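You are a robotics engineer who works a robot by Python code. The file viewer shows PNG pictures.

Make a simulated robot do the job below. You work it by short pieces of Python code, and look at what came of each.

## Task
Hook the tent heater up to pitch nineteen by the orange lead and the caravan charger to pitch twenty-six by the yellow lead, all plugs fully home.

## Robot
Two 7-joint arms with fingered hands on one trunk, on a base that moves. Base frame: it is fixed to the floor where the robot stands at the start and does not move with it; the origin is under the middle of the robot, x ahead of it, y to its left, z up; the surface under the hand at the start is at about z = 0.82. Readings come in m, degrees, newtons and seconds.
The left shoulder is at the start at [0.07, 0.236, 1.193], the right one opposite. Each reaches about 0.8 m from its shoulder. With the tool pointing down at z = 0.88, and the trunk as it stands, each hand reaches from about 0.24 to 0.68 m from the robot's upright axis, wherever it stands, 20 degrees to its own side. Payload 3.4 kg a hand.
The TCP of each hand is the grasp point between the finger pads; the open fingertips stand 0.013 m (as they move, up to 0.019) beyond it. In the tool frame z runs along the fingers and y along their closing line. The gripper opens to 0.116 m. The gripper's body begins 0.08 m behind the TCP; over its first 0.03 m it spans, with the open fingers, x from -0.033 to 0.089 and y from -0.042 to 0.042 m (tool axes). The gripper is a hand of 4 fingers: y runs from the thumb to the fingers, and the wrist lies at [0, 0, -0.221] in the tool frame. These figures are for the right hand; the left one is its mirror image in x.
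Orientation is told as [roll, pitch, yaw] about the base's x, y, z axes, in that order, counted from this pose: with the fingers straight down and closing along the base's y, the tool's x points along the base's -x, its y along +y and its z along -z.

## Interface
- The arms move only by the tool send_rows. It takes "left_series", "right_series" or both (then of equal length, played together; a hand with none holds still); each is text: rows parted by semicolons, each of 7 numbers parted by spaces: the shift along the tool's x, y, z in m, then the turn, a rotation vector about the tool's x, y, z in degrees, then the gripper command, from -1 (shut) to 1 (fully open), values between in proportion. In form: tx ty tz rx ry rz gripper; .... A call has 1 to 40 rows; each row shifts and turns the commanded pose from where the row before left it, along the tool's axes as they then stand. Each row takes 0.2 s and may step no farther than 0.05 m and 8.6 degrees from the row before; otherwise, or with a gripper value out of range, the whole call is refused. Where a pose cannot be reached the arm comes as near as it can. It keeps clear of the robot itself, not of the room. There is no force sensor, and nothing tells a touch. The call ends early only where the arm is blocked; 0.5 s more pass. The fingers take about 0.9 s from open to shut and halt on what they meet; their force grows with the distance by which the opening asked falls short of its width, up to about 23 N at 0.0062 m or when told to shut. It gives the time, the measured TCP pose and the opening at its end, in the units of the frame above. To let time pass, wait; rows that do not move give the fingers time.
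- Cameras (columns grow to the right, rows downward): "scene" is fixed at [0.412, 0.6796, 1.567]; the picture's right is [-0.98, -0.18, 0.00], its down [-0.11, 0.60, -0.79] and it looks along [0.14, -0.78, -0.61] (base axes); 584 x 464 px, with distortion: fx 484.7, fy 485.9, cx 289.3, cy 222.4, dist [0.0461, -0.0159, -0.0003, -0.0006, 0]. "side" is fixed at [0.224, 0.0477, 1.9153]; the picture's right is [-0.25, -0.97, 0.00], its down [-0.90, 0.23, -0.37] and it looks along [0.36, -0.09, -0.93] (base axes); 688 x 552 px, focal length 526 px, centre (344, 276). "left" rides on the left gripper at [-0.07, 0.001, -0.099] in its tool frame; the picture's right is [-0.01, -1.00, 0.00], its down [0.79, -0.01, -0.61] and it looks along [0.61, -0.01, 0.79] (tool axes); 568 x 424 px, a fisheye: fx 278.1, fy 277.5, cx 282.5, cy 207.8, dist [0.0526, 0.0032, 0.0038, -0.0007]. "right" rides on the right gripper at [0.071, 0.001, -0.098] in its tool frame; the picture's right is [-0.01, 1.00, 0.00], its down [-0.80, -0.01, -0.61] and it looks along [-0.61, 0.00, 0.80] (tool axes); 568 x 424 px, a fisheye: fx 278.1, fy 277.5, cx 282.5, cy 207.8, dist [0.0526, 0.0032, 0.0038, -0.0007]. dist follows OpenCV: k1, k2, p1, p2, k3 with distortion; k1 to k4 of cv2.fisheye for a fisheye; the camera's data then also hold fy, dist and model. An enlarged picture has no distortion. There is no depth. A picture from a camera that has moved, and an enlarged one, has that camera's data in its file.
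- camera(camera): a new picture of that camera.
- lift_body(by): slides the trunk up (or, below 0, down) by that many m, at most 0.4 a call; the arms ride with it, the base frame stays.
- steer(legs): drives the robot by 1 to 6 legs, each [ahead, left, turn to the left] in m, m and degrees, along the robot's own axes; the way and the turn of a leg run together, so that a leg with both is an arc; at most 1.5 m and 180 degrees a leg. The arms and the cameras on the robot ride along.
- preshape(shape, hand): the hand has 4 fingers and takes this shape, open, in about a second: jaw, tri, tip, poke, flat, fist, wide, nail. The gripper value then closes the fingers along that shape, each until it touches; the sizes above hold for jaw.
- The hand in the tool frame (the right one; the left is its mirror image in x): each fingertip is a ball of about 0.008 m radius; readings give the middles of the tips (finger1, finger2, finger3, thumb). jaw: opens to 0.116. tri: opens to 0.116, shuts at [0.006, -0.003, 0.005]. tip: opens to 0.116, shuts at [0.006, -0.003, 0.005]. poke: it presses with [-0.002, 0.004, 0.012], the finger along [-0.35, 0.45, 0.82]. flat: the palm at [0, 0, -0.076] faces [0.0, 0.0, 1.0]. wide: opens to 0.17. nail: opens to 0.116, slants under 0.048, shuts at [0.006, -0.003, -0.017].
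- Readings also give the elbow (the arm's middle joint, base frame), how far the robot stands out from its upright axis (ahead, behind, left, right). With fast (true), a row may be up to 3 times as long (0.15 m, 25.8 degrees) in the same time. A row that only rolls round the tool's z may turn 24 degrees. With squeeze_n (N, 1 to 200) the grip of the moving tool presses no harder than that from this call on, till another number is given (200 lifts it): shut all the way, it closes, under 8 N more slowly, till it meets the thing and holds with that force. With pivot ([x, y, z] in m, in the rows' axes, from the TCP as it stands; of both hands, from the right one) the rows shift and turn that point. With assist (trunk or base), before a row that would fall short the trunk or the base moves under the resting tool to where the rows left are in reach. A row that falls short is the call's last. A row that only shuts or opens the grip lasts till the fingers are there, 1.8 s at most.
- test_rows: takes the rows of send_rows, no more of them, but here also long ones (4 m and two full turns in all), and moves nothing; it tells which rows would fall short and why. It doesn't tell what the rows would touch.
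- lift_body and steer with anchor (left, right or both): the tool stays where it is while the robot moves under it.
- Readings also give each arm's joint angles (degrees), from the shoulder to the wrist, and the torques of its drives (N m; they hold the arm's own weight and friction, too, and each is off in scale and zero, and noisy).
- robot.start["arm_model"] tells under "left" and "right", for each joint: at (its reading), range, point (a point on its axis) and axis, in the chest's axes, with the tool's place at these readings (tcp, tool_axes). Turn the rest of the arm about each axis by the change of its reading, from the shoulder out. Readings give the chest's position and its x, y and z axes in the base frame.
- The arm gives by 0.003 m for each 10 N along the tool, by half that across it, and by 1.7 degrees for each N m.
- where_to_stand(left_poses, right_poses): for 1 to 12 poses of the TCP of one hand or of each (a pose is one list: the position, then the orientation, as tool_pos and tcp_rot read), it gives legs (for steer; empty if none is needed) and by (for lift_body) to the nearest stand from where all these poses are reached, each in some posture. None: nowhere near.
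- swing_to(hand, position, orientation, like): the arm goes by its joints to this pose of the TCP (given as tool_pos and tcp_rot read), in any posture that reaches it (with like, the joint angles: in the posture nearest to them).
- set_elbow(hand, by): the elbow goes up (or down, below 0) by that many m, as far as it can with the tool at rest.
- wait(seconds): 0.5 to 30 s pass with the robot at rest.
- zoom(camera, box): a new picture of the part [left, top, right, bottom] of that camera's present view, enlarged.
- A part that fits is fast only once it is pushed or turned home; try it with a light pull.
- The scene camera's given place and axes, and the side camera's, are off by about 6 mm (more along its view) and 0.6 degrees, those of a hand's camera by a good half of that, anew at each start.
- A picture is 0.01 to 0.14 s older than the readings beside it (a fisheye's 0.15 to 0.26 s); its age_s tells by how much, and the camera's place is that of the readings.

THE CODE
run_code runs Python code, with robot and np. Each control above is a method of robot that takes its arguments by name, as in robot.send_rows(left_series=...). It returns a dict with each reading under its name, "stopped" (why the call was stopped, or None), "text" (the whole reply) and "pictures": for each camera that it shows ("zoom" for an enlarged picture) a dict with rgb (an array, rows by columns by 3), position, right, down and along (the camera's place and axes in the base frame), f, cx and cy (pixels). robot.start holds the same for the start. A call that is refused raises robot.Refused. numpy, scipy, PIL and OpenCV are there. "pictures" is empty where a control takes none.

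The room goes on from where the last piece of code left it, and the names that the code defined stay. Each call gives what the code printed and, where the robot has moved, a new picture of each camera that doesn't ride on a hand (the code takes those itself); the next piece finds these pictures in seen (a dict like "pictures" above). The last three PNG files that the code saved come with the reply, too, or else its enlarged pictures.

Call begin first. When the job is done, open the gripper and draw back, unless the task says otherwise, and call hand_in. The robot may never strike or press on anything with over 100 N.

Request:
begin()

```text
The code runs in /workdir/runs/start0.
time: 0.0
left_tool_pos: [0.389, 0.2532, 1.1938]
left_tcp_rot: [-0.1, 0.0, 0.0]
left_opening: 0.1158
left_shape: jaw
left_fingertips: [[-0.019, 0.0658, 0.0051], [0.0185, 0.0659, 0.0047], [0.0194, -0.0659, 0.0051], [-0.0187, -0.0658, 0.0048]]
left_joint angles: [119.1, 59.8, -82.7, 107.8, 115.8, -115.2, 144.9]
left_joint torques: [8.62, -1.74, 5.41, -1.99, -0.02, 0.03, -0.02]
left_elbow: [0.211, 0.4567, 1.2766]
right_tool_pos: [0.3981, -0.1049, 1.2783]
right_tcp_rot: [-0.1, 0.0, -0.1]
right_opening: 0.1158
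right_shape: jaw
right_fingertips: [[0.0188, 0.066, 0.0048], [-0.0192, 0.0662, 0.0044], [-0.0194, -0.0665, 0.005], [0.0198, -0.0666, 0.0051]]
right_joint angles: [129.6, 28.4, -84.6, 84.6, 125.2, -115.2, -24.0]
right_joint torques: [10.21, -0.02, 4.75, -2.75, 0.04, 0.07, -0.02]
right_elbow: [0.2631, -0.3404, 1.3579]
trunk travel left (down, up): [-0.7, 0.24]
robot x, y, heading: [-0.0007, 0.0018, 0.2]
stands out: [0.485, 0.263, 0.526, 0.407]
chest position: [0.0034, 0.0011, 1.1931]
chest axes: [[1.0, 0.0, -0.0025], [0.0, 1.0, -0.0006], [0.0025, 0.0006, 1.0]]
at 0 s; pictures: scene, side
```

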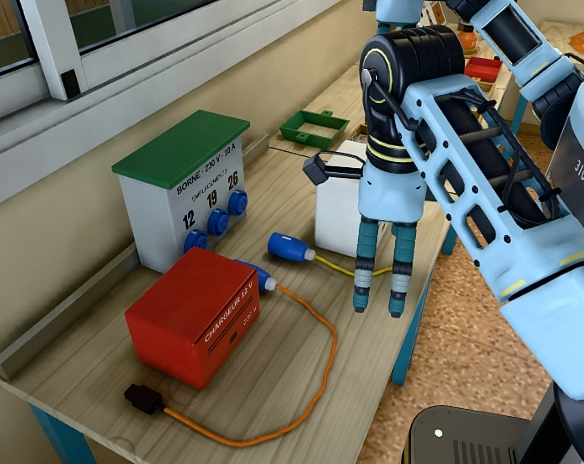

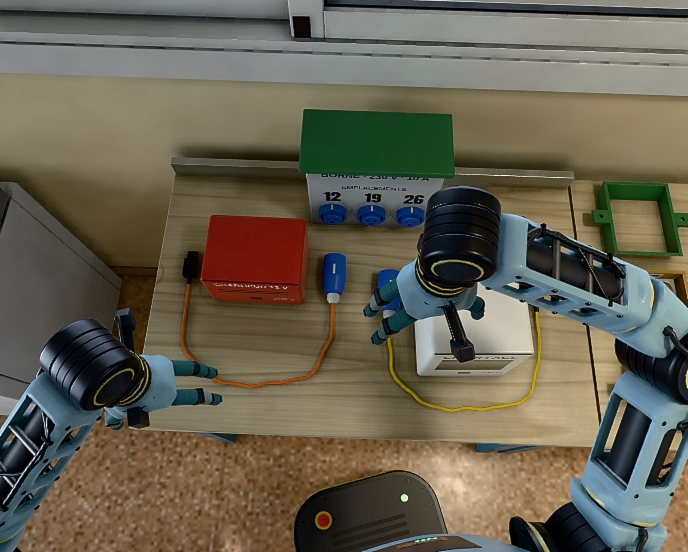

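```python
import numpy as np, cv2, json
from PIL import Image
print(robot.start.keys())
print(json.dumps(robot.start['arm_model'], default=str))
for k,p in robot.start['pictures'].items():
    print(k,{a:b for a,b in p.items() if a!='rgb'})
def save(p,name,scale=1):
    im=Image.fromarray(np.asarray(p['rgb']).astype(np.uint8))
    if scale!=1: im=im.resize((int(im.width*scale),int(im.height*scale)),Image.LANCZOS)
    im.save(name)
z=robot.zoom(camera='side',box=[160,180,400,400]); save(z['pictures']['zoom'],'a.png'); print(z['text'])
z=robot.zoom(camera='side',box=[360,180,580,420]); save(z['pictures']['zoom'],'b.png')
z=robot.zoom(camera='scene',box=[100,130,340,330]); save(z['pictures']['zoom'],'c.png')
print({a:b for a,b in z['pictures']['zoom'].items() if a!='rgb'})
```

```text
dict_keys(['stopped', 'text', 'time', 'left_tool_pos', 'left_tcp_rot', 'left_opening', 'left_shape', 'left_fingertips', 'left_joint angles', 'left_joint torques', 'left_elbow', 'right_tool_pos', 'right_tcp_rot', 'right_opening', 'right_shape', 'right_fingertips', 'right_joint angles', 'right_joint torques', 'right_elbow', 'trunk travel left (down, up)', 'robot x, y, heading', 'stands out', 'chest position', 'chest axes', 'pictures', 'arm_model'])
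{"left": {"at": [119.1, 59.78, -82.71, 107.82, 115.8, -115.22, 144.91], "range": [[-66.0, 170.0], [-23.0, 147.0], [-147.0, 147.0], [2.0, 144.0], [-164.0, 164.0], [-115.0, 115.0], [-172.0, 172.0]], "point": [[0.0671, 0.1685, 0.0004], [0.0671, 0.2354, 0.0004], [0.1031, 0.3063, 0.0206], [0.2069, 0.4573, 0.083], [0.2752, 0.4047, 0.1359], [0.3822, 0.2519, 0.2243], [0.3825, 0.2519, 0.1693]], "axis": [[0.0, -1.0, -0.0006], [-0.4885, -0.0005, 0.8726], [-0.4392, -0.8639, -0.2464], [0.5802, -0.0633, -0.812], [-0.5186, 0.7401, -0.4282], [-0.818, -0.5752, -0.0036], [-0.0042, -0.0001, 1.0]], "slides": [false, false, false, false, false, false, false], "tcp": [0.3832, 0.252, 0.0029], "tool_axes": [[-1.0, -0.0004, -0.0042], [-0.0004, 1.0, 0.0001], [0.0042, 0.0001, -1.0]]}, "right": {"at": [129.6, 28.44, -84.59, 84.64, 125.19, -115.17, -24.02], "range": [[-66.0, 170.0], [-23.0, 147.0], [-147.0, 147.0], [2.0, 144.0], [-164.0, 164.0], [-115.0, 115.0], [-172.0, 172.0]], "point": [[0.0671, -0.1699, 0.0002], [0.0671, -0.2368, 0.0001], [0.1225, -0.2759, 0.0462], [0.2607, -0.3421, 0.1646], [0.3148, -0.2777, 0.2211], [0.3903, -0.1071, 0.3092], [0.3906, -0.1071, 0.2542]], "axis": [[0.0, -1.0, -0.0006], [0.6393, 0.0005, -0.7689], [0.6761, -0.4766, 0.5619], [-0.671, -0.0833, 0.7368], [0.3661, 0.8268, 0.427], [0.9136, -0.4066, 0.0039], [0.0043, 0.0001, -1.0]], "slides": [false, false, false, false, false, false, false], "tcp": [0.3913, -0.107, 0.0878], "tool_axes": [[-1.0, -0.0006, -0.0043], [-0.0006, 1.0, 0.0001], [0.0043, 0.0001, -1.0]]}}
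scene {'position': array([0.412 , 0.6796, 1.567 ]), 'right': array([-0.9838, -0.1794,  0.    ]), 'down': array([-0.1091,  0.598 , -0.794 ]), 'along': array([ 0.1425, -0.7812, -0.6079]), 'f': 484.7, 'cx': 289.3, 'cy': 222.4, 'fy': 485.9, 'dist': array([ 0.0461, -0.0159, -0.0003, -0.0006,  0.    ]), 'model': 'radial', 'age_s': 0.098}
right {'position': array([ 0.3272, -0.1038,  1.3762]), 'right': array([ 0.0071,  1.    , -0.0014]), 'down': array([ 0.7958, -0.0049,  0.6055]), 'along': array([ 0.6054, -0.0055, -0.7959]), 'f': 278.1, 'cx': 282.5, 'cy': 207.8, 'fy': 277.5, 'dist': array([ 0.0526,  0.0032,  0.0038, -0.0007]), 'model': 'fisheye', 'age_s': 0.21}
left {'position': array([0.4589, 0.2557, 1.2919]), 'right': array([ 0.0094, -1.    ,  0.001 ]), 'down': array([-0.7939, -0.0069,  0.608 ]), 'along': array([-0.608 , -0.0066, -0.794 ]), 'f': 278.1, 'cx': 282.5, 'cy': 207.8, 'fy': 277.5, 'dist': array([ 0.0526,  0.0032,  0.0038, -0.0007]), 'model': 'fisheye', 'age_s': 0.247}
side {'position': array([0.224 , 0.0477, 1.9153]), 'right': array([-0.2472, -0.969 ,  0.    ]), 'down': array([-0.901 ,  0.2298, -0.368 ]), 'along': array([ 0.3566, -0.091 , -0.9298]), 'f': 526.1, 'cx': 344.0, 'cy': 276.0, 'age_s': 0.104}
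2.51 times; it has an f, cx and cy of its own
{'position': array([0.412 , 0.6796, 1.567 ]), 'right': array([-0.9838, -0.1794,  0.    ]), 'down': array([-0.1091,  0.598 , -0.794 ]), 'along': array([ 0.1425, -0.7812, -0.6079]), 'f': 1125.0, 'cx': 451.2, 'cy': 213.4, 'age_s': 0.098}
at 0 s; pictures: a.png, b.png, c.png
```

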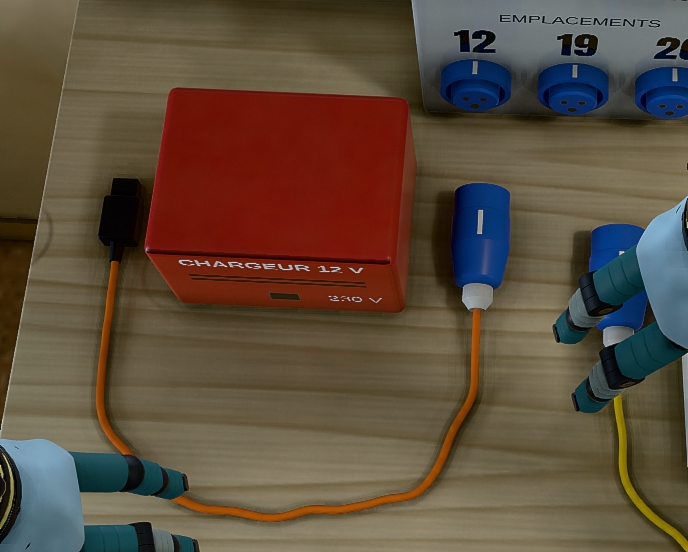

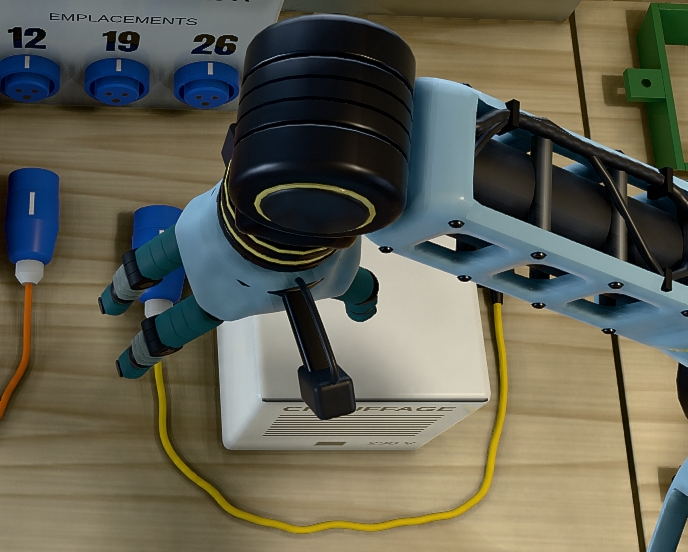

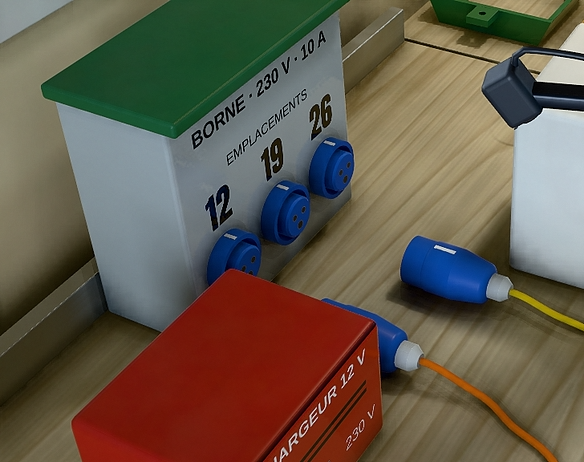

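```python
from scipy.spatial.transform import Rotation as Rot
R0=np.diag([-1.,1.,-1.])
def rpy2R(rpy): return Rot.from_euler('xyz',rpy,degrees=True).as_matrix()@R0
def R2rpy(R): return Rot.from_matrix(R@R0.T).as_euler('xyz',degrees=True)
def ray(p,u,v):
    fx=p['f'];fy=p.get('fy',fx)
    K=np.array([[fx,0,p['cx']],[0,fy,p['cy']],[0,0,1.]])
    pt=np.array([[[u,v]]],float)
    m=p.get('model')
    if m=='fisheye': xy=cv2.fisheye.undistortPoints(pt,K,np.array(p['dist'],float))[0,0]
    elif m=='radial': xy=cv2.undistortPoints(pt,K,np.array(p['dist'],float))[0,0]
    else: xy=np.array([(u-p['cx'])/fx,(v-p['cy'])/fy])
    d=xy[0]*np.array(p['right'])+xy[1]*np.array(p['down'])+np.array(p['along'])
    return np.array(p['position'],float),d/np.linalg.norm(d)
def proj(p,X):
    X=np.atleast_2d(X).astype(float)-np.array(p['position'])
    C=np.stack([X@np.array(p['right']),X@np.array(p['down']),X@np.array(p['along'])],1)
    fx=p['f'];fy=p.get('fy',fx)
    K=np.array([[fx,0,p['cx']],[0,fy,p['cy']],[0,0,1.]])
    m=p.get('model')
    if m=='fisheye': uv=cv2.fisheye.projectPoints(C[:,None,:],np.zeros(3),np.zeros(3),K,np.array(p['dist'],float))[0][:,0]
    elif m=='radial': uv=cv2.projectPoints(C,np.zeros(3),np.zeros(3),K,np.array(p['dist'],float))[0][:,0]
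    else: uv=np.stack([fx*C[:,0]/C[:,2]+p['cx'],fy*C[:,1]/C[:,2]+p['cy']],1)
    return uv
def onz(p,u,v,z):
    o,d=ray(p,u,v); return o+d*(z-o[2])/d[2]
def tri(*obs):
    A=np.zeros((3,3));b=np.zeros(3);rs=[]
    for p,u,v in obs:
        o,d=ray(p,u,v);M=np.eye(3)-np.outer(d,d);A+=M;b+=M@o;rs.append((o,d))
    X=np.linalg.solve(A,b)
    return X,[round(float(np.linalg.norm(np.cross(X-o,d))),4) for o,d in rs]
np.set_printoptions(precision=4,suppress=True,linewidth=150)
S0=robot.start['pictures']
r=robot.camera(camera='right'); save(r['pictures']['right'],'a.png',1.6)
l=robot.camera(camera='left'); save(l['pictures']['left'],'b.png',1.6)
print(r['text'])
sc=S0['scene'];sd=S0['side']
print('red top front left',tri((sc,196,349),(sd,201,281)))
print('red top back left',tri((sc,125,314),(sd,211,215)))
print('red top front right',tri((sc,258,269),(sd,304,284)))
print('red top back right',tri((sc,194,247),(sd,305,219)))
print('orange blue gland',tri((sc,275,286),(sd,333,303)))
print('orange black tail',tri((sc,165,409),(sd,189,283)))
print('19',tri((sc,221,223),(sd,372,218)))
print('26',tri((sc,240,203),(sd,411,219)))
```

```text
taken
red top front left (array([0.6477, 0.2284, 0.9492]), [0.0056, 0.0056])
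red top back left (array([0.7846, 0.1851, 0.9551]), [0.0052, 0.0052])
red top front right (array([0.5931, 0.0338, 0.9488]), [0.0043, 0.0043])
red top back right (array([0.7292, 0.0003, 0.9542]), [0.0046, 0.0046])
orange blue gland (array([ 0.5723, -0.0176,  0.8573]), [0.0035, 0.0035])
orange black tail (array([0.6967, 0.2742, 0.8435]), [0.0054, 0.0054])
19 (array([ 0.7215, -0.1423,  0.9064]), [0.0044, 0.0044])
26 (array([ 0.6983, -0.2226,  0.908 ]), [0.0037, 0.0037])
at 0 s; pictures: a.png, b.png
```

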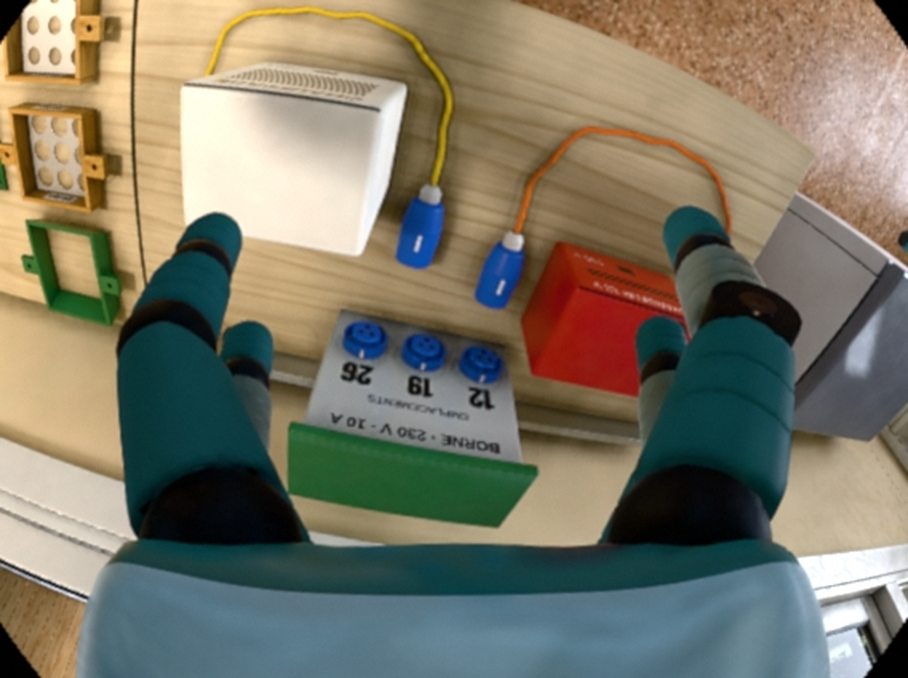

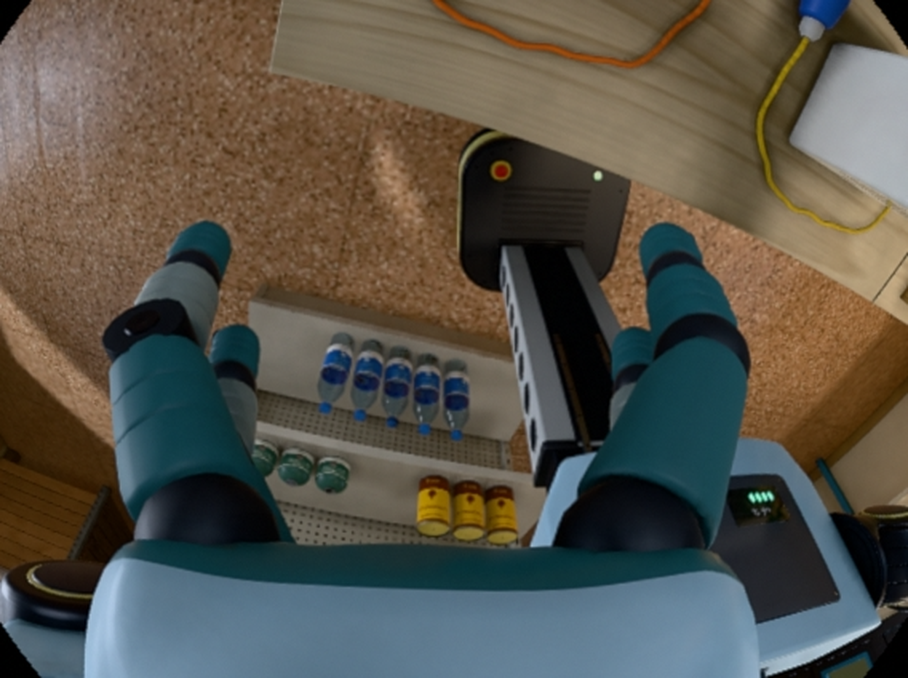

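```python
TH=np.radians(-15.9)
U=np.array([np.cos(TH),np.sin(TH),0]);V=np.array([-np.sin(TH),np.cos(TH),0]);Z=np.array([0,0,1.])
RT=np.stack([U,V,Z],1)
def T(X): return np.asarray(X)@RT      # base -> bench
def B(X): return np.asarray(X)@RT.T    # bench -> base
rp=r['pictures']['right']
def rr(u,v): return (rp,u/1.6,v/1.6)
for n,obs in {
 'red TFL':[(sc,196,349),(sd,201,281)],
 'red TBL':[(sc,125,314),(sd,211,215)],
 'red TFR':[(sc,258,269),(sd,304,284),rr(563,283)],
 'red TBR':[(sc,194,247),(sd,305,219),rr(531,373)],
 'red BFR':[(sc,259,315),(sd,305,304),rr(557,241)],
 'red inlet':[(sc,233,338),(sd,256,298),rr(627,270)],
 'or gland':[(sc,275,286),(sd,333,303),rr(518,233)],
 'ye gland':[(sc,314,256),rr(435,186)],
 's19':[(sc,221,223),(sd,372,218),rr(424,348)],
 's26':[(sc,240,203),(sd,411,219),rr(365,336)],
 'roof FL':[(sc,170,188),(sd,299,172),rr(536,467)],
 'roof FR':[(sc,250,122),(sd,455,175),rr(291,424)],
 'white TFL':[(sd,435,354),rr(380,110)],
 'white TFR':[(sd,534,354),rr(182,85)],
 'white BFL':[(sd,418,375),rr(406,85)],
 'white BBL':[(sc,317,246),rr(390,180)],
 }.items():
    X,e=tri(*obs); print(n,T(X),e)
for n,uv in {'edge L':(130,428),'edge R':(597,446),'back L':(175,175),'back R':(571,187),'blk or':(191,265),'blk ye':(536,300),'base front':(395,470)}.items():
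    print(n,T(onz(sd,*uv,0.82 if n!='base front' else 0.3)))
```

```text
red TFL [0.5603 0.3971 0.9492] [0.0056, 0.0056]
red TBL [0.7039 0.393  0.9551] [0.0052, 0.0052]
red TFR [0.564  0.1894 0.9384] [0.0034, 0.009, 0.0064]
red TBR [0.7019 0.1978 0.9477] [0.0029, 0.0078, 0.0061]
red BFR [0.5596 0.1999 0.8256] [0.0021, 0.0061, 0.0042]
red inlet [0.5566 0.2989 0.864 ] [0.0022, 0.0074, 0.0057]
or gland [0.5546 0.1372 0.8521] [0.0015, 0.0065, 0.0054]
ye gland [0.518  0.016  0.8532] [0.0009, 0.0009]
s19 [0.7339 0.0579 0.9008] [0.0027, 0.007, 0.0048]
s26 [ 0.7332 -0.0255  0.9031] [0.0022, 0.0062, 0.0046]
roof FL [0.7335 0.2008 1.0769] [0.0035, 0.007, 0.0059]
roof FR [ 0.7281 -0.0825  1.0852] [0.0035, 0.0067, 0.0074]
white TFL [ 0.4162 -0.0488  1.007 ] [0.0037, 0.0037]
white TFR [ 0.4151 -0.2083  1.0389] [0.001, 0.001]
white BFL [ 0.4152 -0.0448  0.8188] [0.0048, 0.0048]
white BBL [ 0.5327 -0.0397  0.8335] [0.0025, 0.0025]
edge L [0.2955 0.54   0.82  ]
edge R [ 0.2868 -0.3929  0.82  ]
back L [0.8875 0.5359 0.82  ]
back R [ 0.8805 -0.419   0.82  ]
blk or [0.6529 0.4653 0.82  ]
blk ye [ 0.5907 -0.3045  0.82  ]
base front [ 0.2445 -0.0387  0.3   ]
at 0 s; pictures: none, as the robot has not moved
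```

```python
from scipy.spatial.transform import Slerp
ST={'r':robot.start}
GR={'left':1.0,'right':1.0}
def upd(res):
    if 'left_tool_pos' in res: ST['r']=res
    if res.get('stopped'): print('STOPPED:',res['stopped'])
    return res
def pose(h):
    s=ST['r']; return np.array(s[h+'_tool_pos'],float),rpy2R(s[h+'_tcp_rot'])
def Rb(h,tilt=0,yaw=0,roll=0):
    # tool orientation (base frame): camera on the robot's side; tilt = fingers lean forward; yaw about vertical, roll about the forward axis
    R=Rot.from_euler('z',yaw,degrees=True).as_matrix()@Rot.from_euler('x',roll,degrees=True).as_matrix()@Rot.from_euler('y',-tilt,degrees=True).as_matrix()
    F=np.eye(3) if h=='right' else np.diag([-1.,-1,1])
    return RT@R@F@R0
def angs(h,R):
    F=np.eye(3) if h=='right' else np.diag([-1.,-1,1])
    M=RT.T@R@R0.T@F.T
    y,x,t=Rot.from_matrix(M).as_euler('ZXY',degrees=True)
    return np.array([-t,y,x])
def show(h=None):
    s=ST['r']
    for k in ([h] if h else ['left','right']):
        p,R=pose(k)
        print(k,'uvz',T(p),'tilt,yaw,roll',angs(k,R).round(1),'open',s[k+'_opening'],'q',s[k+'_joint angles'],'elbow',T(s[k+'_elbow']).round(3))
def mkrows(p,R,wps,g,step=0.03,astep=6):
    rows=[]
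    for (p1,R1) in wps:
        rv=Rot.from_matrix(R.T@R1).as_rotvec()
        n=max(1,int(np.ceil(max(np.linalg.norm(p1-p)/step,np.degrees(np.linalg.norm(rv))/astep)-1e-6)))
        dp=(p1-p)/n; dR=Rot.from_rotvec(rv/n).as_matrix()
        for i in range(n):
            rows.append(list(R.T@dp)+list(np.degrees(rv/n))+[g]); R=R@dR
        p=p1;R=R1
    return rows
def rs(rows): return '; '.join(' '.join('%.6f'%x for x in r) for r in rows)
def send(h,rows,**kw):
    for i in range(0,len(rows),40):
        res=upd(robot.send_rows(**{h+'_series':rs(rows[i:i+40])},**kw))
        if res.get('stopped'): break
    return res
def go(h,uvz=None,R=None,step=0.03,astep=6,**kw):
    p0,Rc=pose(h)
    p1=p0 if uvz is None else B(uvz); R1=Rc if R is None else R
    return send(h,mkrows(p0,Rc,[(p1,R1)],GR[h],step,astep),**kw)
def test(h,wps):
    p0,Rc=pose(h)
    rows=mkrows(p0,Rc,[(B(a),b) for a,b in wps],GR[h],1.0,90)
    return robot.test_rows(**{h+'_series':rs(rows)})['text']
def rel(h,d,step=0.03,**kw):
    p0,Rc=pose(h); return send(h,mkrows(p0,Rc,[(p0+B(d),Rc)],GR[h],step),**kw)
def grip(h,g,**kw):
    GR[h]=g; return send(h,[[0,0,0,0,0,0,g]],**kw)
def cam(c):
    return robot.camera(camera=c)['pictures'][c]
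def zoom(c,box):
    return robot.zoom(camera=c,box=[int(x) for x in box])['pictures']['zoom']
res=upd(robot.steer(legs=[[0,0,-16.1],[0,0.08,0]])); print(res['text'])
res=send('left',[[0,0,0,0,0,20,1]]*9); print(res['text'])
show()
```

```text
time: 2.8
left_tool_pos: [0.4642, 0.2164, 1.1938]
left_tcp_rot: [0.0, 0.2, -15.8]
left_opening: 0.1158
left_shape: jaw
left_fingertips: [[-0.019, 0.0658, 0.0051], [0.0185, 0.0659, 0.0047], [0.0194, -0.0659, 0.0051], [-0.0187, -0.0658, 0.0048]]
left_joint angles: [119.1, 59.7, -82.7, 107.8, 115.9, -115.3, 144.9]
left_joint torques: [8.68, -1.51, 5.27, -1.91, -0.08, 0.06, 0.03]
left_elbow: [0.3482, 0.4622, 1.2774]
right_tool_pos: [0.3764, -0.1322, 1.2801]
right_tcp_rot: [0.0, 0.1, -15.6]
right_opening: 0.1158
right_shape: jaw
right_fingertips: [[0.0188, 0.066, 0.0048], [-0.0192, 0.0662, 0.0044], [-0.0194, -0.0665, 0.005], [0.0198, -0.0666, 0.0051]]
right_joint angles: [129.6, 28.4, -84.6, 84.6, 125.2, -115.2, -24.0]
right_joint torques: [10.03, -0.67, 4.85, -2.73, 0.08, 0.07, 0.0]
right_elbow: [0.1847, -0.3221, 1.3583]
trunk travel left (down, up): [-0.7, 0.24]
robot x, y, heading: [0.0198, 0.0762, -15.6]
stands out: [0.485, 0.263, 0.525, 0.409]
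chest position: [0.0246, 0.0767, 1.1934]
chest axes: [[0.9628, -0.2702, -0.0025], [0.2702, 0.9628, 0.0004], [0.0023, -0.0011, 1.0]]
time: 5.2
left_tool_pos: [0.4657, 0.2164, 1.1949]
left_tcp_rot: [0.2, -0.1, 164.2]
left_opening: 0.1158
left_shape: jaw
left_fingertips: [[-0.019, 0.0658, 0.0051], [0.0185, 0.0659, 0.0047], [0.0194, -0.0659, 0.0051], [-0.0187, -0.0658, 0.0048]]
left_joint angles: [118.6, 59.7, -82.2, 107.7, 115.7, -115.4, -35.2]
left_joint torques: [8.02, -2.47, 5.02, -1.98, -0.03, -0.01, 0.02]
left_elbow: [0.3492, 0.4592, 1.2748]
right_tool_pos: [0.376, -0.1307, 1.2792]
right_tcp_rot: [-0.1, 0.1, -15.6]
right_opening: 0.1158
right_shape: jaw
right_fingertips: [[0.0188, 0.066, 0.0048], [-0.0192, 0.0662, 0.0044], [-0.0194, -0.0665, 0.005], [0.0198, -0.0666, 0.0051]]
right_joint angles: [129.5, 28.5, -84.6, 84.8, 125.1, -115.1, -24.0]
right_joint torques: [10.22, -0.02, 4.8, -2.83, 0.08, 0.0, -0.02]
right_elbow: [0.1846, -0.3237, 1.3589]
left joints allow a turn about the tool's z of: [130.0, -210.0]
trunk travel left (down, up): [-0.7, 0.24]
robot x, y, heading: [0.0198, 0.0762, -15.6]
stands out: [0.445, 0.263, 0.526, 0.408]
chest position: [0.0257, 0.0779, 1.1938]
chest axes: [[0.9628, -0.2701, -0.0025], [0.2701, 0.9628, -0.0006], [0.0025, -0.0001, 1.0]]
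left uvz [0.3886 0.3357 1.1949] tilt,yaw,roll [-0.1  0.1 -0.2] open 0.1158 q [118.6, 59.7, -82.2, 107.7, 115.7, -115.4, -35.2] elbow [0.21  0.537 1.275]
right uvz [ 0.3974 -0.0227  1.2792] tilt,yaw,roll [-0.1  0.3 -0.1] open 0.1158 q [129.5, 28.5, -84.6, 84.8, 125.1, -115.1, -24.0] elbow [ 0.266 -0.261  1.359]
at 5 s; pictures: scene, side
```

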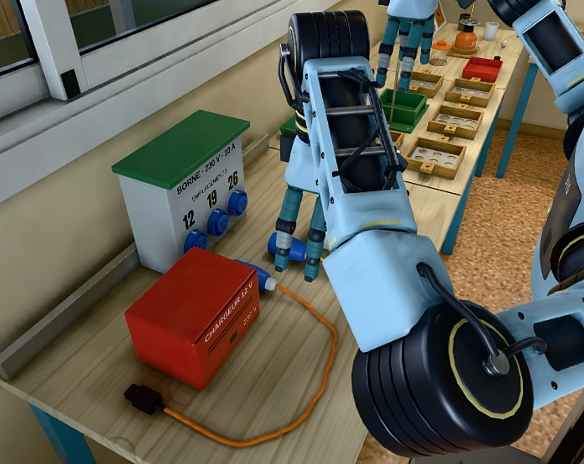

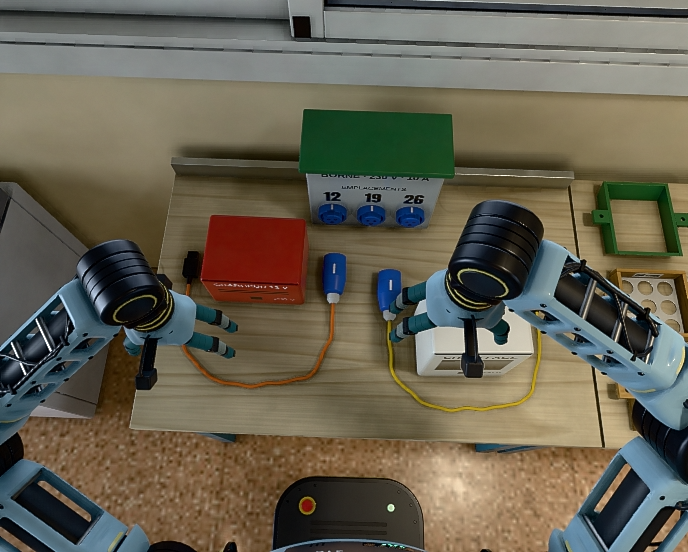

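```python
def flip(p):
    q=dict(p);h,w=p['rgb'].shape[:2]
    q['rgb']=np.ascontiguousarray(p['rgb'][::-1,::-1]);q['right']=-np.array(p['right']);q['down']=-np.array(p['down'])
    q['cx']=w-1-p['cx'];q['cy']=h-1-p['cy'];return q
def scl(p,s):
    q=dict(p);h,w=p['rgb'].shape[:2]
    q['rgb']=cv2.resize(np.asarray(p['rgb']),None,fx=s,fy=s,interpolation=cv2.INTER_CUBIC)
    q['f']=p['f']*s;q['fy']=p.get('fy',p['f'])*s;q['cx']=(p['cx']+.5)*s-.5;q['cy']=(p['cy']+.5)*s-.5;return q
P={}
def look(c,name,fn,s=1.5):
    p=cam(c)
    if c in('left','right'): p=flip(p)
    p=scl(p,s);P[name]=p;save(p,fn);return p
CAMS={}
def zat(c,uvz,w,name,fn=None,s=1.5):
    # zoom of width w px round a bench point
    p=cam(c);H,W=p['rgb'].shape[:2];u,v=proj(p,B(uvz))[0];hh=w*H/W
    u=np.clip(u,w/2,W-w/2);v=np.clip(v,hh/2,H-hh/2)
    z=zoom(c,[u-w/2,v-hh/2,u+w/2,v+hh/2])
    if c in('left','right'): z=flip(z)
    z=scl(z,s);P[name]=z
    if fn: save(z,fn)
    return z
print(test('left',[([0.55,0.46,1.05],Rb('left',0))]))
print(test('right',[([0.45,-0.31,1.2],Rb('right',0)),([0.50,-0.33,1.08],Rb('right',0))]))
go('left',[0.53,0.46,1.05],Rb('left',0))
go('right',[0.45,-0.31,1.2],Rb('right',0));go('right',[0.48,-0.33,1.08],Rb('right',0))
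show()
look('left','L1','a.png');look('right','R1','b.png')
```

```text
every row is in reach
left fingertips at the last pose, as now bent (base frame): [[0.617, 0.235, 1.045], [0.653, 0.224, 1.045], [0.689, 0.351, 1.045], [0.653, 0.362, 1.045]]
every row is in reach
right fingertips at the last pose, as now bent (base frame): [[0.389, -0.386, 1.075], [0.426, -0.396, 1.075], [0.389, -0.523, 1.075], [0.353, -0.513, 1.075]]
left uvz [0.528  0.4612 1.0522] tilt,yaw,roll [ 0.   0.1 -0.1] open 0.1158 q [104.3, 58.2, -96.0, 78.0, 96.2, -97.6, -70.3] elbow [0.233 0.535 1.231]
right uvz [ 0.4842 -0.3308  1.0818] tilt,yaw,roll [-0.   0.3  0.1] open 0.1158 q [124.4, 67.2, -114.9, 86.6, 102.4, -97.7, -72.8] elbow [ 0.188 -0.397  1.257]
at 13 s; pictures: scene, side, a.png, b.png
```

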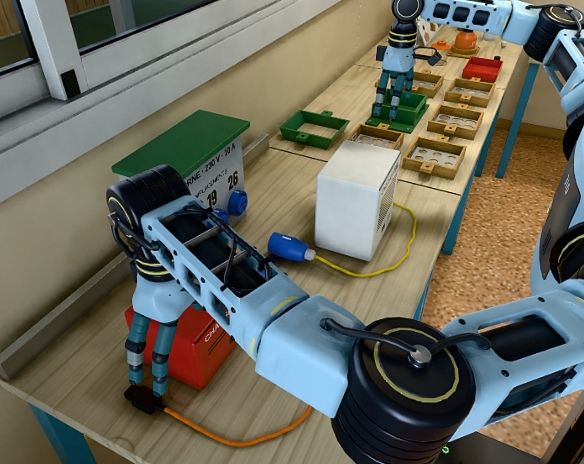

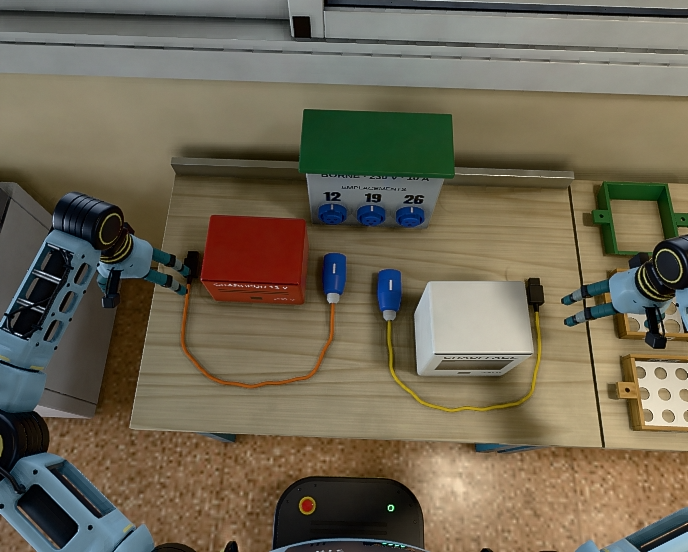

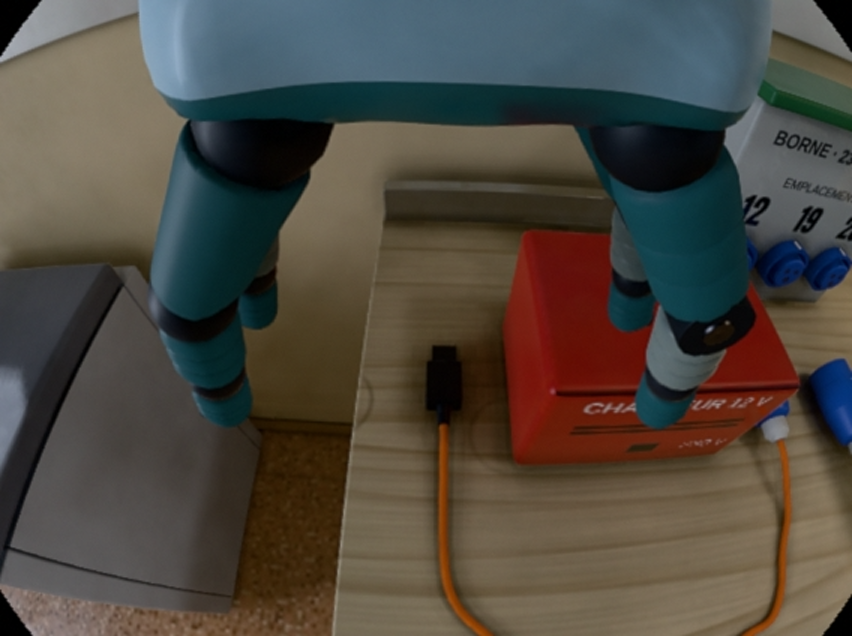

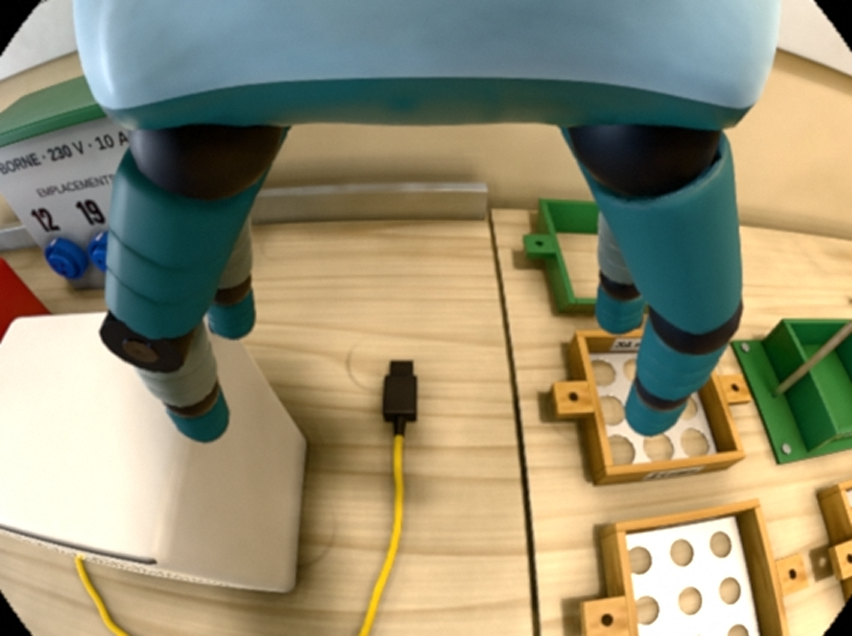

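```python
zat('left',[0.645,0.46,0.83],90,'Lz1','a.png');zat('right',[0.59,-0.30,0.83],90,'Rz1','b.png')
zat('side',[0.59,-0.30,0.83],110,'Sz1','c.png')
```

```text
at 13 s; pictures: a.png, b.png, c.png
```

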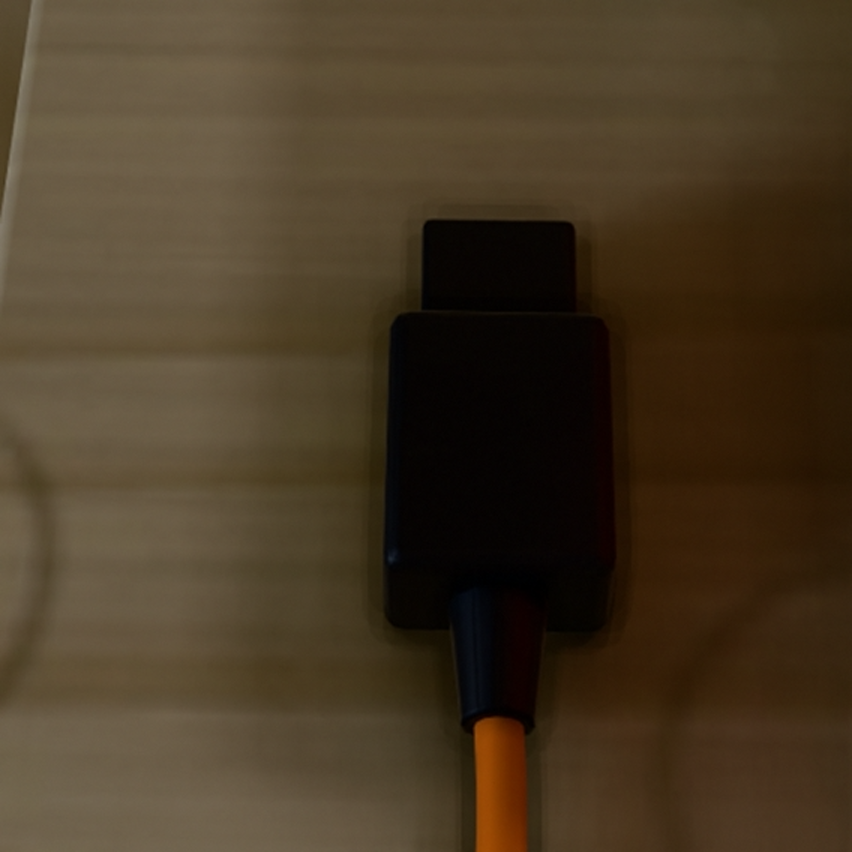

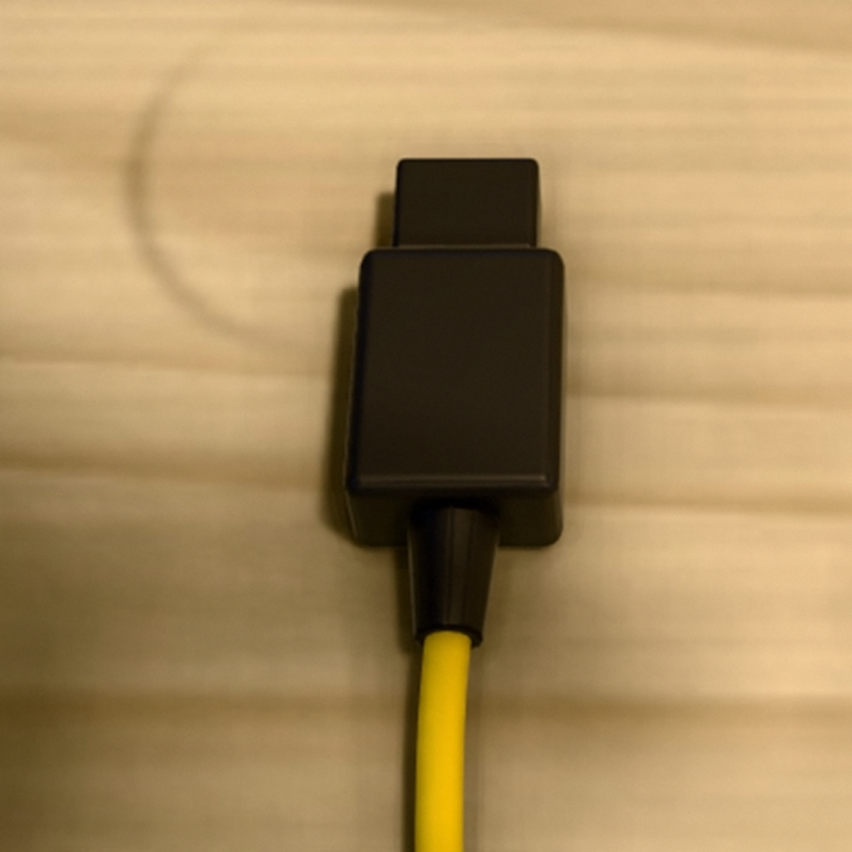

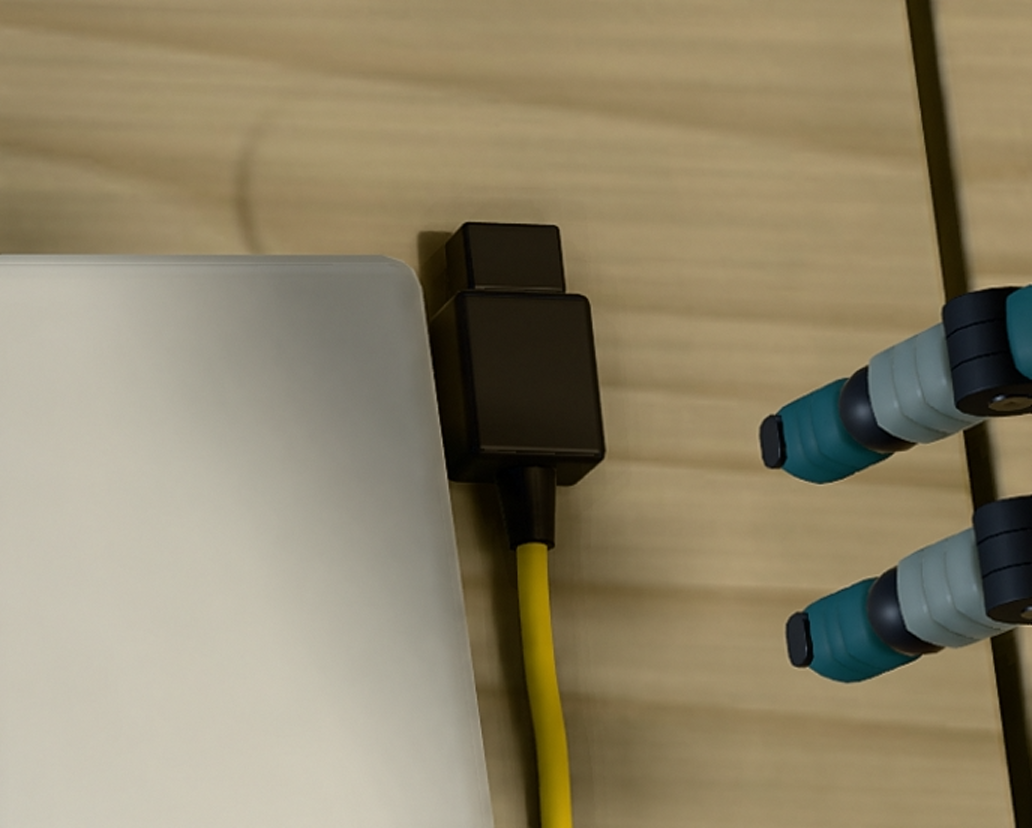

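```python
POSES={}
def keep(name,h): POSES[name]=(h,)+pose(h)
keep('Lz1','left');keep('Rz1','right')
grip('left',0.2);grip('right',0.2)
go('left',[0.63,0.475,0.96],Rb('left',0))
go('right',[0.57,-0.31,0.96],Rb('right',0))
show()
zat('left',[0.645,0.46,0.83],130,'Lz2','a.png');zat('right',[0.59,-0.30,0.83],130,'Rz2','b.png')
keep('Lz2','left');keep('Rz2','right')
look('right','R2','c.png')
```

```text
left uvz [0.631  0.4721 0.9569] tilt,yaw,roll [0.1 0.2 0. ] open 0.0704 q [89.4, 24.2, -95.0, 17.0, 94.8, -87.7, -97.3] elbow [0.33  0.405 1.186]
right uvz [ 0.5682 -0.3073  0.9596] tilt,yaw,roll [-0.1 -0.2  0.1] open 0.0697 q [103.4, 49.6, -115.4, 64.9, 104.5, -80.2, -77.5] elbow [ 0.268 -0.345  1.229]
at 20 s; pictures: scene, side, a.png, b.png, c.png
```

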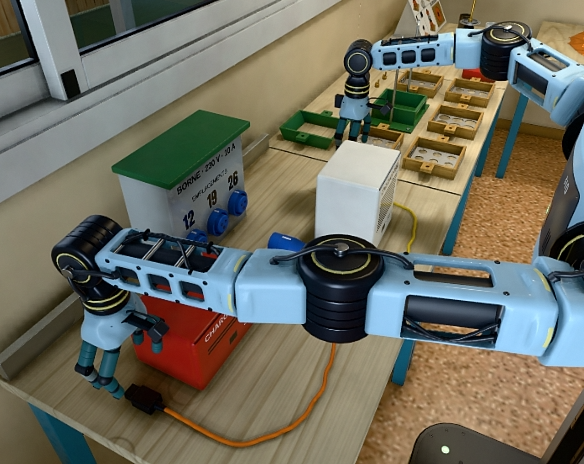

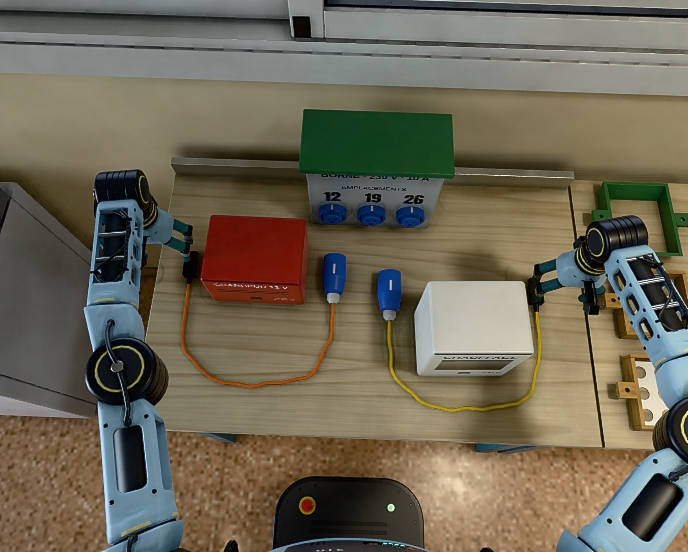

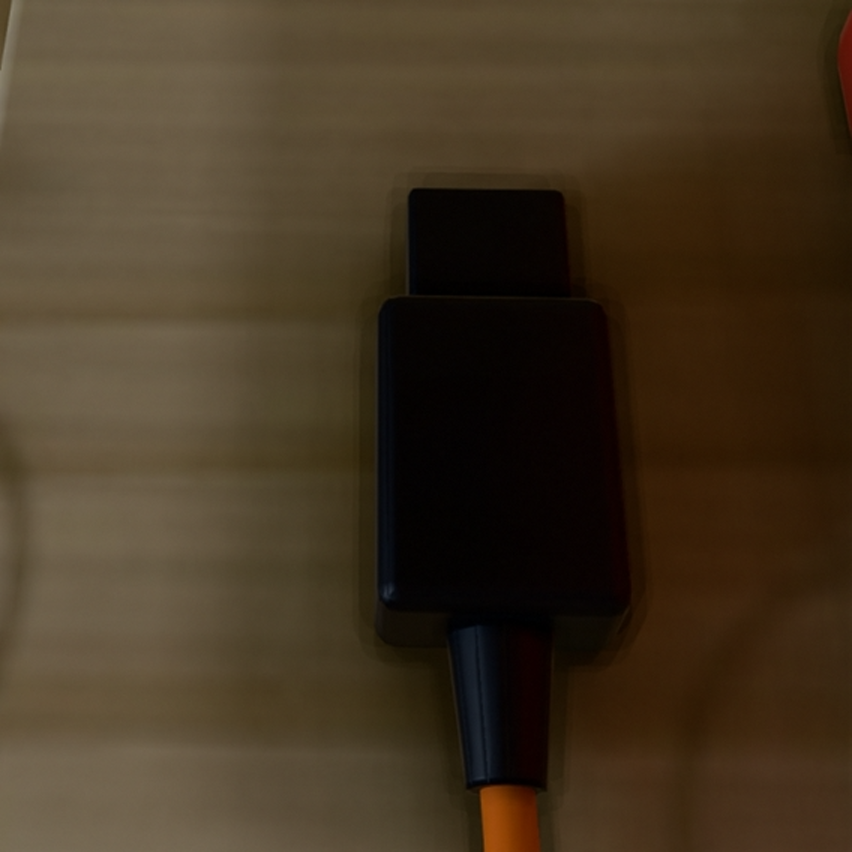

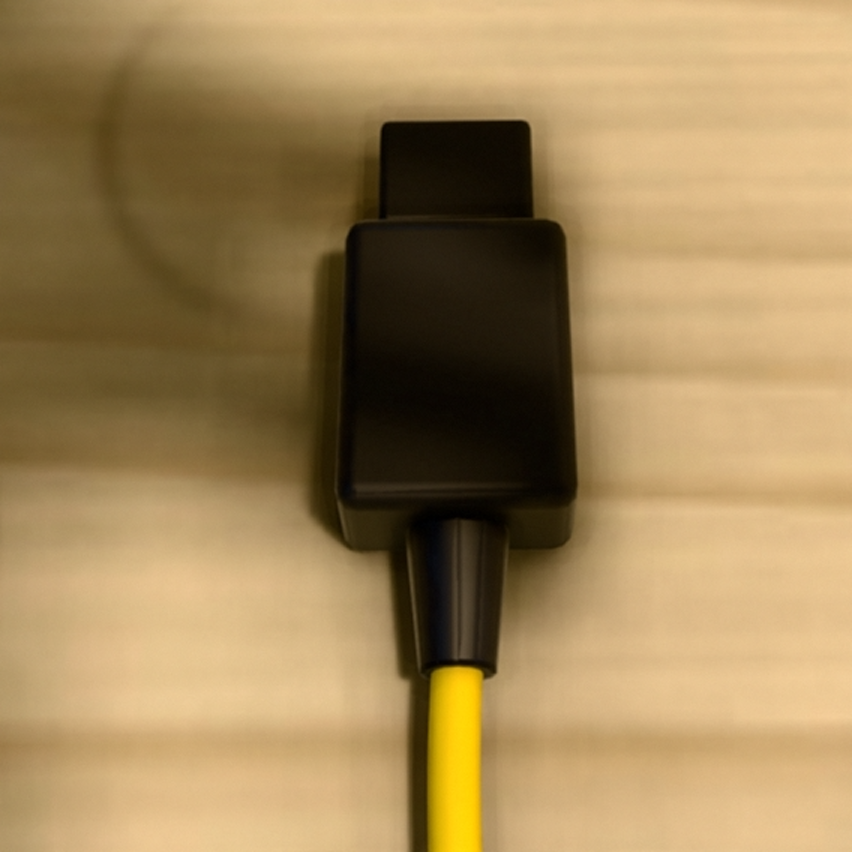

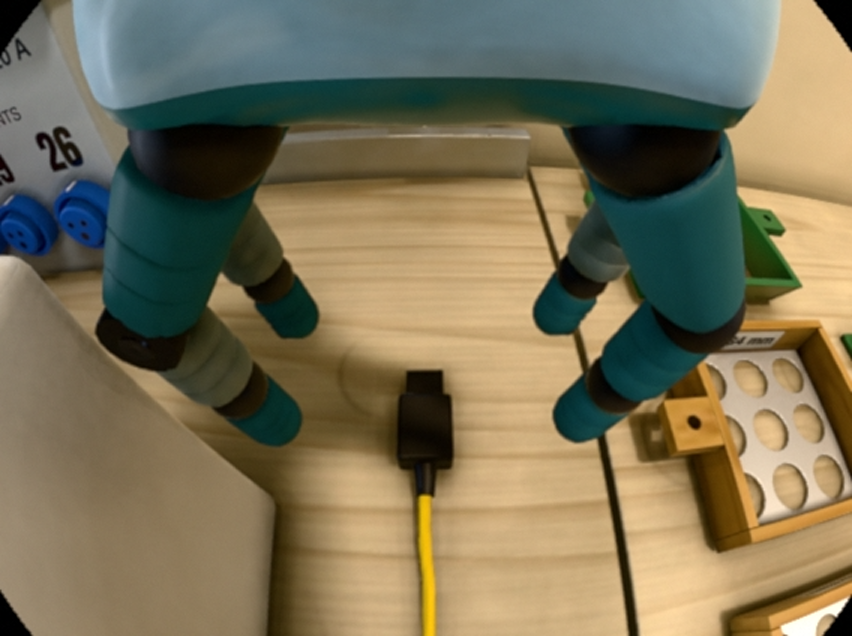

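```python
def tb(*obs):
    X,e=tri(*[(P[n],u,v) for n,u,v in obs]); return T(X),e
for n,o in {'nose TL':[('Rz1',398,158),('Rz2',381,122),('Sz1',466,222)],'nose TR':[('Rz1',539,158),('Rz2',530,120),('Sz1',558,225)],
 'body FL':[('Rz1',362,250),('Rz2',347,221),('Sz1',459,291)],'body FR':[('Rz1',564,250),('Rz2',566,220),('Sz1',588,295)],
 'body RL':[('Rz1',345,490),('Rz2',336,500),('Sz1',478,452)],'body RR':[('Rz1',560,490),('Rz2',577,498),('Sz1',606,457)],
 'bot RL':[('Rz1',355,546),('Rz2',345,549),('Sz1',449,481)],'bot RR':[('Rz1',562,545),('Rz2',572,546),('Sz1',575,485)],
 'tail':[('Rz1',447,632),('Rz2',457,668),('Sz1',533,544)]}.items():
    print('ye',n,tb(*o[:2]),tb(*o))
for n,o in {'nose TL':[('Lz1',423,220),('Lz2',409,189)],'nose TR':[('Lz1',575,221),('Lz2',565,190)],
 'body FL':[('Lz1',391,312),('Lz2',380,297)],'body FR':[('Lz1',609,314),('Lz2',606,299)],
 'body RL':[('Lz1',385,562),('Lz2',379,603)],'bot RL':[('Lz1',386,628),('Lz2',378,645)],
 'tail':[('Lz1',499,717),('Lz2',508,786)]}.items():
    print('or',n,tb(*o))
print(ST['r']['text'])
zat('scene',[0.63,0.47,1.0],160,'t','a.png')
zat('side',[0.57,-0.31,1.02],120,'t2','b.png')
```

```text
ye nose TL (array([ 0.635 , -0.2928,  0.8292]), [0.0001, 0.0001]) (array([ 0.6392, -0.2928,  0.8247]), [0.0014, 0.0012, 0.0025])
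ye nose TR (array([ 0.6334, -0.3158,  0.8318]), [0.0002, 0.0002]) (array([ 0.641 , -0.3162,  0.8211]), [0.0013, 0.0009, 0.002])
ye body FL (array([ 0.619 , -0.2878,  0.8271]), [0.0002, 0.0002]) (array([ 0.62  , -0.2882,  0.8281]), [0.0015, 0.0012, 0.0028])
ye body FR (array([ 0.6144, -0.3203,  0.8351]), [0.0003, 0.0003]) (array([ 0.6224, -0.3208,  0.8228]), [0.0015, 0.0012, 0.0022])
ye body RL (array([ 0.5755, -0.2882,  0.8315]), [0.0, 0.0]) (array([ 0.578 , -0.2882,  0.8304]), [0.0018, 0.002, 0.0038])
ye body RR (array([ 0.5748, -0.3201,  0.8329]), [0.0001, 0.0001]) (array([ 0.5801, -0.3203,  0.8243]), [0.0014, 0.0023, 0.0034])
ye bot RL (array([ 0.5745, -0.2882,  0.8141]), [0.0001, 0.0001]) (array([ 0.5776, -0.2879,  0.8109]), [0.0016, 0.002, 0.0036])
ye bot RR (array([ 0.5738, -0.3201,  0.8158]), [0.0002, 0.0002]) (array([ 0.5798, -0.3202,  0.8047]), [0.0013, 0.0024, 0.0034])
ye tail (array([ 0.5548, -0.304 ,  0.8286]), [0.0001, 0.0001]) (array([ 0.5597, -0.3034,  0.8196]), [0.0012, 0.0026, 0.0037])
or nose TL (array([0.6726, 0.4602, 0.8383]), [0.0001, 0.0001])
or nose TR (array([0.6729, 0.4378, 0.8381]), [0.0, 0.0])
or body FL (array([0.6549, 0.4647, 0.8409]), [0.0001, 0.0001])
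or body FR (array([0.6556, 0.4336, 0.8398]), [0.0001, 0.0001])
or body RL (array([0.6152, 0.4651, 0.8416]), [0.0, 0.0])
or bot RL (array([0.615 , 0.4649, 0.8219]), [0.0002, 0.0002])
or tail (array([0.5968, 0.4498, 0.834 ]), [0.0001, 0.0001])
time: 20.3
left_tool_pos: [0.7362, 0.2812, 0.9569]
left_tcp_rot: [0.0, 0.1, 164.3]
left_opening: 0.0704
left_shape: jaw
left_fingertips: [[-0.0192, 0.0438, 0.0049], [0.0187, 0.0429, 0.0049], [0.0182, -0.0421, 0.005], [-0.0185, -0.0418, 0.0047]]
left_joint angles: [89.4, 24.2, -95.0, 17.0, 94.8, -87.7, -97.3]
left_joint torques: [14.38, 0.07, 2.06, -0.15, -0.06, -0.06, 0.0]
left_elbow: [0.4285, 0.2989, 1.1861]
right_tool_pos: [0.4623, -0.4512, 0.9596]
right_tcp_rot: [0.1, 0.1, -16.1]
right_opening: 0.0697
right_shape: jaw
right_fingertips: [[0.0196, 0.0432, 0.0047], [-0.0186, 0.0427, 0.0044], [-0.0198, -0.0428, 0.0048], [0.0188, -0.0433, 0.005]]
right_joint angles: [103.4, 49.6, -115.4, 64.9, 104.5, -80.2, -77.5]
right_joint torques: [12.77, -1.15, 5.36, -1.43, -0.02, 0.11, -0.01]
right_elbow: [0.1631, -0.4052, 1.2288]
right joints allow a turn about the tool's z of: [250.0, -90.0]
trunk travel left (down, up): [-0.7, 0.24]
robot x, y, heading: [0.0198, 0.0762, -15.6]
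stands out: [0.672, 0.263, 0.456, 0.498]
chest position: [0.0261, 0.0765, 1.1934]
chest axes: [[0.9628, -0.2701, -0.0034], [0.2701, 0.9628, 0.0003], [0.0032, -0.0012, 1.0]]
at 20 s; pictures: a.png, b.png
```

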